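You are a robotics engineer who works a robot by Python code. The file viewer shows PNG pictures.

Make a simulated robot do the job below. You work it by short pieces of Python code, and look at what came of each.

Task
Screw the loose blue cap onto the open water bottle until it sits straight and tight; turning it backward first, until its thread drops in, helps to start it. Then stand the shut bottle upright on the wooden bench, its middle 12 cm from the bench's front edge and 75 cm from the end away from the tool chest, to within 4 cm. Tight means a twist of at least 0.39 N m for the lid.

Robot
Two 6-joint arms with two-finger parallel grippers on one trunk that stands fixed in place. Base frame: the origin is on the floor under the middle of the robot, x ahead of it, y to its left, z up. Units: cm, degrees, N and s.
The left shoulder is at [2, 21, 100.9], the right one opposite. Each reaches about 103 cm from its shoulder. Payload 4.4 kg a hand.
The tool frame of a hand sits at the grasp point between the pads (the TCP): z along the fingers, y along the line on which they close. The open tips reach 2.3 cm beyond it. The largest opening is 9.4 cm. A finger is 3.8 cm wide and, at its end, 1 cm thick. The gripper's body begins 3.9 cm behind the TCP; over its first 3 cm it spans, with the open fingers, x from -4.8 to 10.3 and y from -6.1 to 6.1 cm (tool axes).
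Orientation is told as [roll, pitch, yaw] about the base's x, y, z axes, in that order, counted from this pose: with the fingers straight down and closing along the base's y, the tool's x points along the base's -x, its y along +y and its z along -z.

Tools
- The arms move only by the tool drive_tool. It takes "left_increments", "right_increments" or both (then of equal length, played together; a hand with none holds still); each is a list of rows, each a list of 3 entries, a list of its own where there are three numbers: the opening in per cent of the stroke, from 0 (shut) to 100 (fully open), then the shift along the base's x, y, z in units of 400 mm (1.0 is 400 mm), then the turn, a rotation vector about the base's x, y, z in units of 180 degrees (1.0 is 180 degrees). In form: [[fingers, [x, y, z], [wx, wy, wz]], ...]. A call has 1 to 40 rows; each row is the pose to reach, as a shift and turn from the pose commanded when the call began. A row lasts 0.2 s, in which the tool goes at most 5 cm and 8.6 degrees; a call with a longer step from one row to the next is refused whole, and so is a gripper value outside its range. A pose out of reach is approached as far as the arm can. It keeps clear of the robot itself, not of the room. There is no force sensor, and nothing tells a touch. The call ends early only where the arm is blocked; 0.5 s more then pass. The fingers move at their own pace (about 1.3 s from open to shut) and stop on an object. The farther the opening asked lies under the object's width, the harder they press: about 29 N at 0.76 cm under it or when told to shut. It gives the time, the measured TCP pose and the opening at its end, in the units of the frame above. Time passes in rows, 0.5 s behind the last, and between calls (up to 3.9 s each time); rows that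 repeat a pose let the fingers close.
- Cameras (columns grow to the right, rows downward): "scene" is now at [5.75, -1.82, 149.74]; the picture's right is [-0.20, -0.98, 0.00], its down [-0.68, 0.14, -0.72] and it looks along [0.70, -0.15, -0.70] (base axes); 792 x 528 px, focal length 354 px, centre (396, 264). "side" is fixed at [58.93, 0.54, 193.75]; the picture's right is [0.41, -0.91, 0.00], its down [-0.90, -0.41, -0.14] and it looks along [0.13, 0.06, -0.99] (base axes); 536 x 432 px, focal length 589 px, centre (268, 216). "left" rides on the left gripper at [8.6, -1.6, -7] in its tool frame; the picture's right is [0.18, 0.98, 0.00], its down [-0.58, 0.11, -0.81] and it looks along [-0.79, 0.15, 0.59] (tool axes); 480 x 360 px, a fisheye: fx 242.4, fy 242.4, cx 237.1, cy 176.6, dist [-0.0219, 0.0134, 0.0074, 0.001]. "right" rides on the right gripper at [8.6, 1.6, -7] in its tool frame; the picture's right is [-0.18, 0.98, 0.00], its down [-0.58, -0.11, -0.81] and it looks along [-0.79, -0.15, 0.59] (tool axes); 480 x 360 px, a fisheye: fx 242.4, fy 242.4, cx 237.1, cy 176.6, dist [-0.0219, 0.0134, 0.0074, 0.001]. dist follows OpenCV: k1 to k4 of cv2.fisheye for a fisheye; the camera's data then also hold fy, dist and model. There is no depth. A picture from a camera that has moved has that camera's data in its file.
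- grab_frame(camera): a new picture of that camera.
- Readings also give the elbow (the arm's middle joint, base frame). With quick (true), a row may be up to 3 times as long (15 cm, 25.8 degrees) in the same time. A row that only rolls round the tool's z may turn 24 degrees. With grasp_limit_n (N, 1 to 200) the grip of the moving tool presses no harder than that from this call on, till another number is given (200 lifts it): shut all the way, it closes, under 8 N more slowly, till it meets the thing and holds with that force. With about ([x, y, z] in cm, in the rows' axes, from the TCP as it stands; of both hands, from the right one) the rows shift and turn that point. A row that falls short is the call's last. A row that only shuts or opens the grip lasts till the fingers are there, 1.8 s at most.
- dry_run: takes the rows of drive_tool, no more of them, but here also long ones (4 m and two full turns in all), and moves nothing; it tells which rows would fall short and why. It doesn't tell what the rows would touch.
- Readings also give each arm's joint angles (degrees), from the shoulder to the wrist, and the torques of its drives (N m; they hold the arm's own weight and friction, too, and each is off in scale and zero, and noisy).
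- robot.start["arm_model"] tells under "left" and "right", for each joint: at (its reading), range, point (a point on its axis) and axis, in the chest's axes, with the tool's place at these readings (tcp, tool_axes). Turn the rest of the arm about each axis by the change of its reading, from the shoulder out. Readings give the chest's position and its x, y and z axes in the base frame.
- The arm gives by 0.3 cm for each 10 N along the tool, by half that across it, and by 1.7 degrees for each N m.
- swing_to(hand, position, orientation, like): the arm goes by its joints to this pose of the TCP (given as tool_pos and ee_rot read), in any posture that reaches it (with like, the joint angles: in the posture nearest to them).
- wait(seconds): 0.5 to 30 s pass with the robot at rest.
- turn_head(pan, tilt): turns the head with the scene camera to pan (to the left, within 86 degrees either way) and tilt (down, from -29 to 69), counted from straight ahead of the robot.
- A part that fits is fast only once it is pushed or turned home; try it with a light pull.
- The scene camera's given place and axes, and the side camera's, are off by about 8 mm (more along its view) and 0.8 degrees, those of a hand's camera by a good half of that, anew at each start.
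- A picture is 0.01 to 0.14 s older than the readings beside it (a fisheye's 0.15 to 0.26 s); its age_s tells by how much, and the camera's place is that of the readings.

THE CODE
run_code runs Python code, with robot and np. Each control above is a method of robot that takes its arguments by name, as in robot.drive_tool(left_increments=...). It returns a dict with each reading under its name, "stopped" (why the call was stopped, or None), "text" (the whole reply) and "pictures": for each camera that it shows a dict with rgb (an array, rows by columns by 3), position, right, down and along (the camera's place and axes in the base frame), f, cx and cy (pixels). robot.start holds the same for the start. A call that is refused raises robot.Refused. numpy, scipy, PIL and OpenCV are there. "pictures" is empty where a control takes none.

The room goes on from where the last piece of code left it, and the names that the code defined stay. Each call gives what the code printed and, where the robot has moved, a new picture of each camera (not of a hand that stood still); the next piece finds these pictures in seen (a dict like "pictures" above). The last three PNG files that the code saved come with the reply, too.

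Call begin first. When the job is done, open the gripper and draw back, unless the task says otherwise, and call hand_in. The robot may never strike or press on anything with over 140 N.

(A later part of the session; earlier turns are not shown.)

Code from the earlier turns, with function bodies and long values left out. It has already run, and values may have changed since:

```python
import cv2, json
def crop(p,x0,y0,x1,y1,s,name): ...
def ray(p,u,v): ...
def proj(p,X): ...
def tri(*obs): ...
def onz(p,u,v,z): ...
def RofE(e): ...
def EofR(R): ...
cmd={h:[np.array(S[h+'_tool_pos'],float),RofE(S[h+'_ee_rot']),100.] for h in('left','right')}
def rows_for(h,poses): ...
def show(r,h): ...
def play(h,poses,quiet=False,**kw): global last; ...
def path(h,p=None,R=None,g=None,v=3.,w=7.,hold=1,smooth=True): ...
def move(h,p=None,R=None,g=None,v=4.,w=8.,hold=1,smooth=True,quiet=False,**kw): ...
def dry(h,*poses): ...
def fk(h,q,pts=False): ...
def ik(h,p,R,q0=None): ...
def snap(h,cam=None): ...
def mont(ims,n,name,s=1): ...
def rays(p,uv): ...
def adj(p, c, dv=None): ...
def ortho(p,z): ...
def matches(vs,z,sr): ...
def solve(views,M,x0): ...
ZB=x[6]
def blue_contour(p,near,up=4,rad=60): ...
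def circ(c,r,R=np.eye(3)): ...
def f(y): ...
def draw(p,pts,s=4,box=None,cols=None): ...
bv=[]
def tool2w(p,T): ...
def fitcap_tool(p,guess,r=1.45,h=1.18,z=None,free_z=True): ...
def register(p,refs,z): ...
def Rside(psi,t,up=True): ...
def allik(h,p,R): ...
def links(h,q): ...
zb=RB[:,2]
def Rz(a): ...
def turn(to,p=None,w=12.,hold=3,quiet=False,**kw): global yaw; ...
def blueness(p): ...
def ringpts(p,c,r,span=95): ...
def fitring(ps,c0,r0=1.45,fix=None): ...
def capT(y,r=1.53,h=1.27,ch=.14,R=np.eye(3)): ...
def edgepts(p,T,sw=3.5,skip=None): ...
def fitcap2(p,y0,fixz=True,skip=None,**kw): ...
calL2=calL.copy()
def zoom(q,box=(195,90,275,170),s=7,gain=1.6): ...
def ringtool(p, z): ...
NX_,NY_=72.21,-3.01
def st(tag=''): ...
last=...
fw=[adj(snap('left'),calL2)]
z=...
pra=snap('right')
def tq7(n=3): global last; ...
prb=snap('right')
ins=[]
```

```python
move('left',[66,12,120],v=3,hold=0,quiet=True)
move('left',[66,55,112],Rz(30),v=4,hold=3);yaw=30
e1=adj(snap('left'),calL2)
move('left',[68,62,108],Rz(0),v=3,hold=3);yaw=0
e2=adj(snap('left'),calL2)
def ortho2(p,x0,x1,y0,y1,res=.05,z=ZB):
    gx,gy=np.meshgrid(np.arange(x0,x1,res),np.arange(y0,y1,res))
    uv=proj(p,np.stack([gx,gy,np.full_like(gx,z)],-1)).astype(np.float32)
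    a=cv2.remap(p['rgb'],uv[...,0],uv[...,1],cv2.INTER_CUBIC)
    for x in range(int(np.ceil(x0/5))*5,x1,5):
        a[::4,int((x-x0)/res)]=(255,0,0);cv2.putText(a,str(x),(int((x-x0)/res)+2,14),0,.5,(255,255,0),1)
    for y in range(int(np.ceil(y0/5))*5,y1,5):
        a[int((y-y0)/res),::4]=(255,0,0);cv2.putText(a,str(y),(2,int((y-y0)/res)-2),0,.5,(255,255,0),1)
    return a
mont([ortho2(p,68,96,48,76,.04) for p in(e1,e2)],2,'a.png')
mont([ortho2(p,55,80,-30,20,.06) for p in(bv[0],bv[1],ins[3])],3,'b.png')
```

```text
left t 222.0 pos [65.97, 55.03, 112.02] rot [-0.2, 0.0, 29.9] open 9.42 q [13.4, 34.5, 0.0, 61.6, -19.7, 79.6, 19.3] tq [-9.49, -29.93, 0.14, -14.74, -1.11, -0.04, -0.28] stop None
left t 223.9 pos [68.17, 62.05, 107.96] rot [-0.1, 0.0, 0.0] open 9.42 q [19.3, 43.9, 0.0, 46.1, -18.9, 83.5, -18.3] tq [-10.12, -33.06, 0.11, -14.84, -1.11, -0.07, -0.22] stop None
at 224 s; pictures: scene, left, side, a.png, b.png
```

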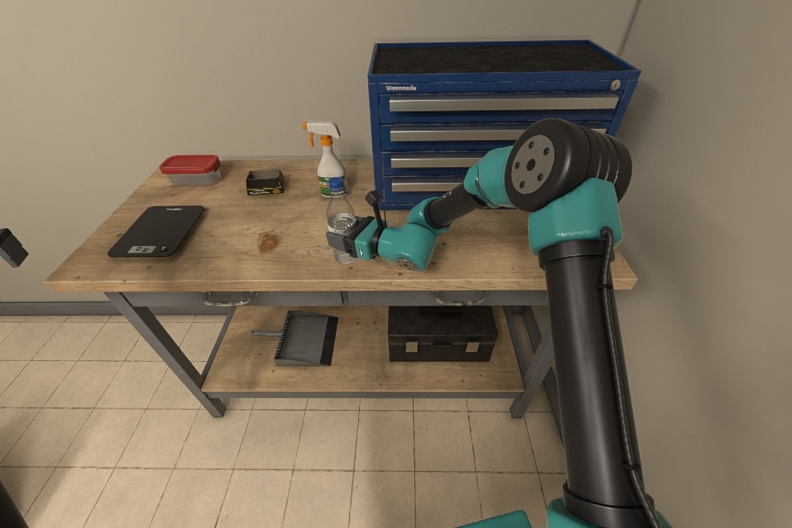

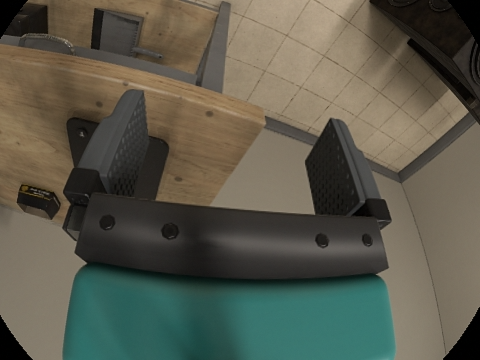

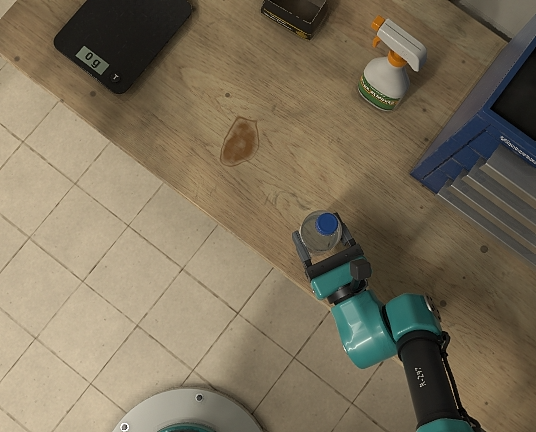

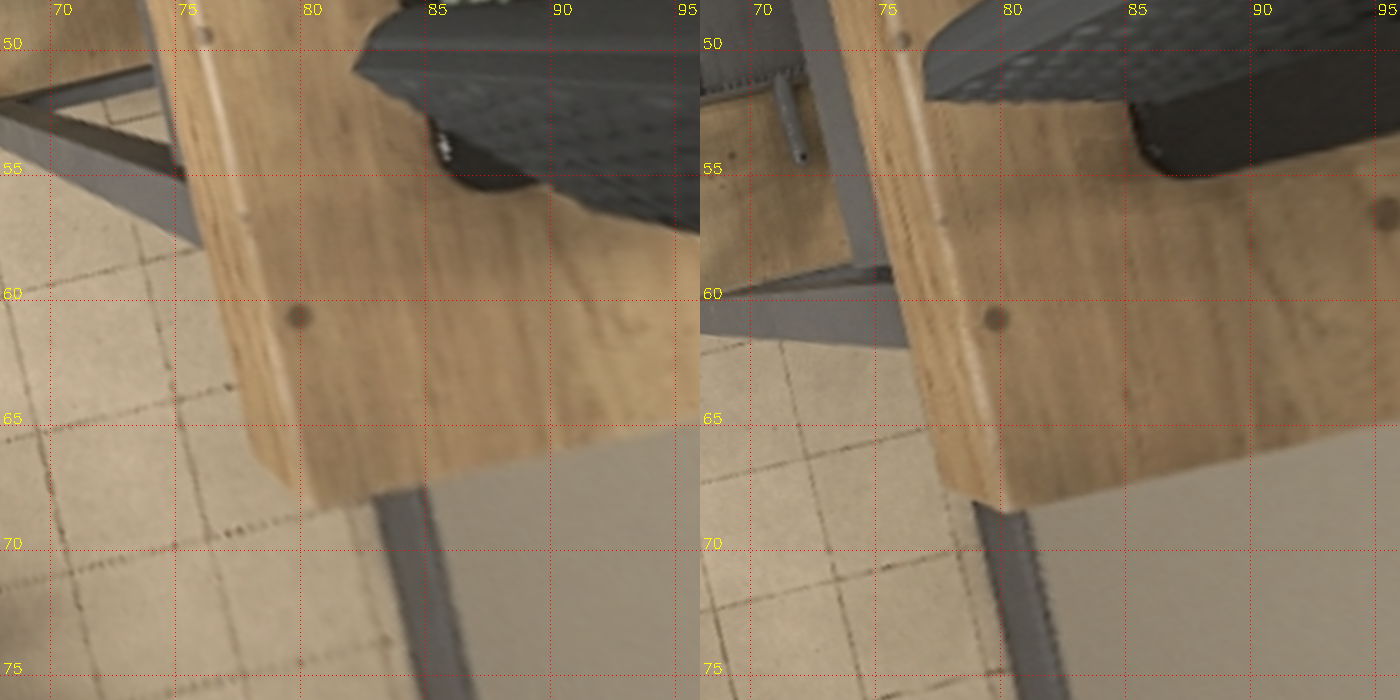

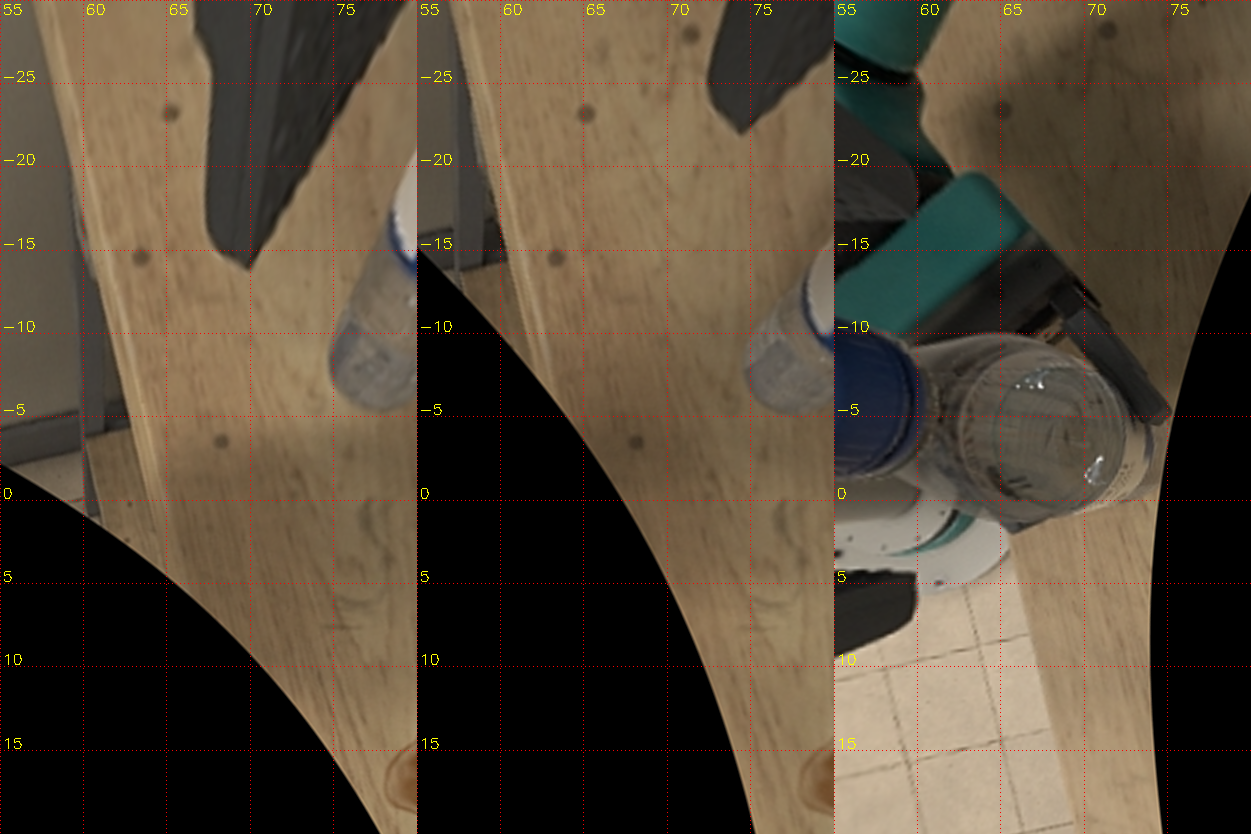

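```python
Cn=np.array([80.2,68.5]);u=np.array([64.8,0])-Cn;u/=np.linalg.norm(u);n=np.array([-u[1],u[0]])
G=Cn+75*u+12*n;print(G)
p0=cmd['right'][0].copy();d=np.r_[G-[72.45,-2.97],0]
move('right',p0+[0,0,1.3],v=.5,hold=1)
move('right',p0+d+[0,0,1.3],v=1,hold=1,quiet=True)
move('right',p0+d+[0,0,-.03],v=.3,hold=4)
move('right',g=74,hold=3,quiet=True)
move('right',g=100,hold=3)
move('right',p0+d-7*zb+[0,0,.3],v=1,hold=0,quiet=True)
move('right',p0+d-16*zb+[0,0,5],v=2.5,hold=2)
```

```text
[75.46 -7.31]
right t 225.3 pos [72.05, -3.54, 99.19] rot [0.1, 85.0, -130.2] open 5.95 q [-0.9, 47.2, 0.0, 93.5, 113.1, 47.3, 24.7] tq [-11.54, -38.24, 0.19, -10.68, 1.52, 1.69, -0.32] stop None
right t 229.7 pos [75.0, -7.79, 97.91] rot [0.8, 85.1, -129.4] open 5.95 q [2.5, 49.1, 0.0, 87.2, 106.1, 48.0, 31.2] tq [-10.77, -35.58, 0.14, -8.4, 0.88, 0.7, -0.29] stop None
right t 232.3 pos [75.06, -7.73, 97.96] rot [0.8, 85.1, -129.4] open 9.36 q [2.5, 49.2, 0.0, 87.2, 106.2, 48.0, 31.1] tq [-11.5, -37.35, 0.28, -9.86, 1.32, 1.14, -0.32] stop None
right t 237.0 pos [65.03, -19.92, 104.42] rot [0.5, 85.1, -129.6] open 9.36 q [11.9, 32.2, 0.0, 102.9, 97.4, 54.2, 34.4] tq [-9.66, -30.6, 0.0, -9.73, 1.3, 1.12, -0.35] stop None
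at 237 s; pictures: scene, right, side
```

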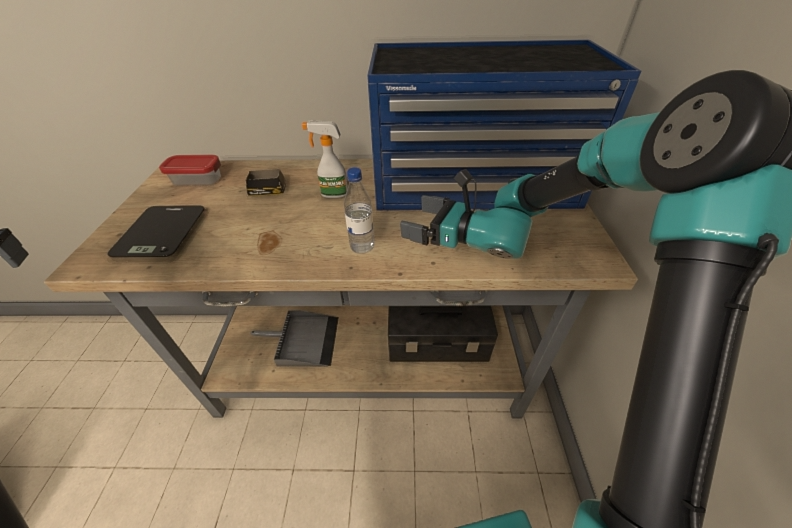

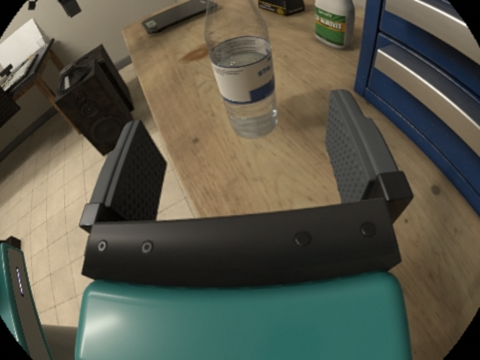

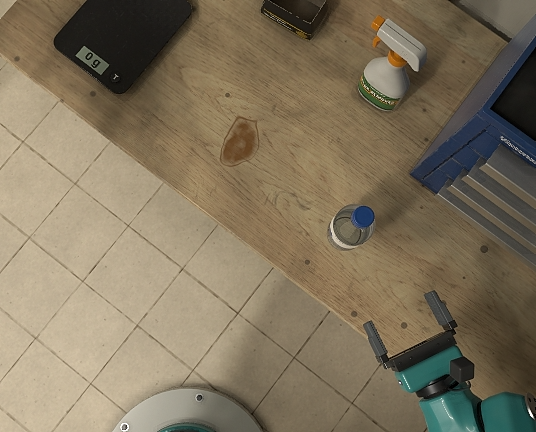

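```python
move('right',[57,-29,112],v=3,quiet=True)
fv=[]
for p,e in [([64,20,116],[0,-10,-55]),([64,4,117],[0,-10,-40]),([74,7,118],[0,-10,-75])]:
    move('left',p,RofE(e),hold=3,quiet=True);fv.append(adj(snap('left'),calL2))
ims=[]
for p in fv:
    uu,vv=proj(p,[*G,101]).astype(int)
    ims.append(draw(p,[circ([*G,110.45],1.53)[::3],circ([*G,ZB],2.8)[::3],circ([*G,101.2],3.25)[::3]],5,(uu-50,vv-75,uu+50,vv+100)))
mont(ims,3,'a.png')
move('left',[62,18,121],Rz(-40),quiet=True,hold=0)
move('left',[53,27,125],Rz(0),hold=3)
```

```text
left t 251.4 pos [53.05, 27.02, 124.89] rot [0.1, 0.2, 0.1] open 9.42 q [-17.0, 12.5, 0.0, 92.7, -19.4, 81.6, 21.1] tq [-5.43, -16.57, 0.17, -15.51, -1.11, 0.03, -0.36] stop None
at 251 s; pictures: scene, right, left, side, a.png
```

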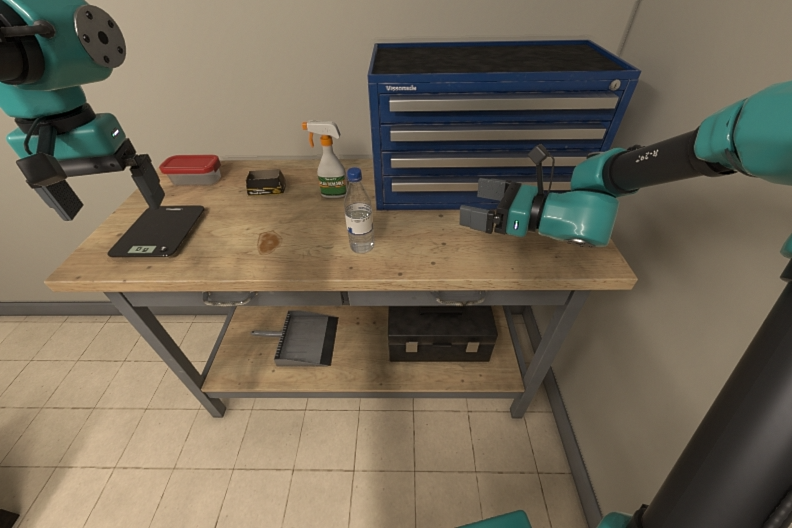

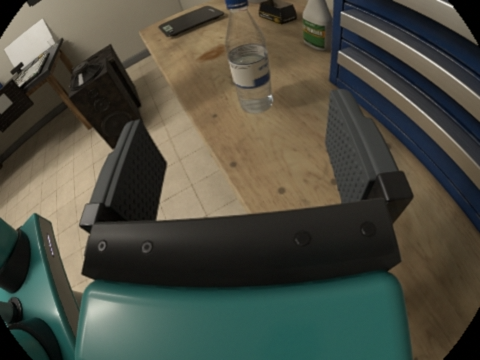

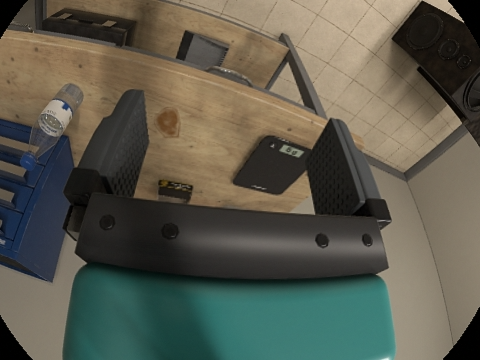

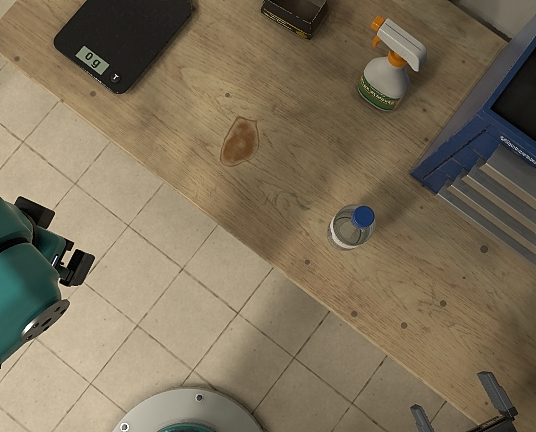

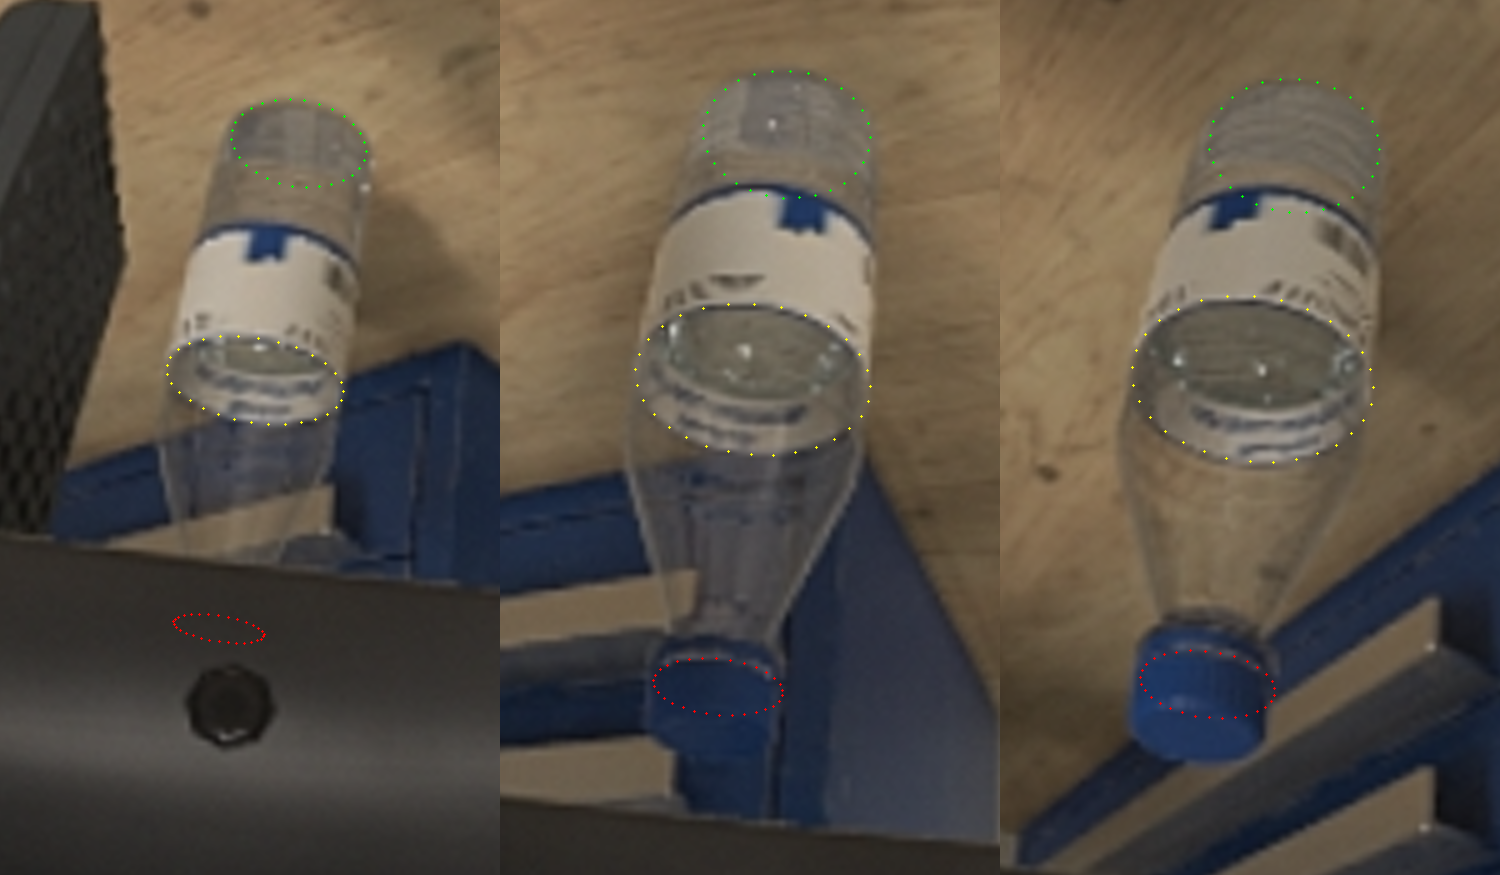

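Request:
hand_in()

```text
Handed in.
```

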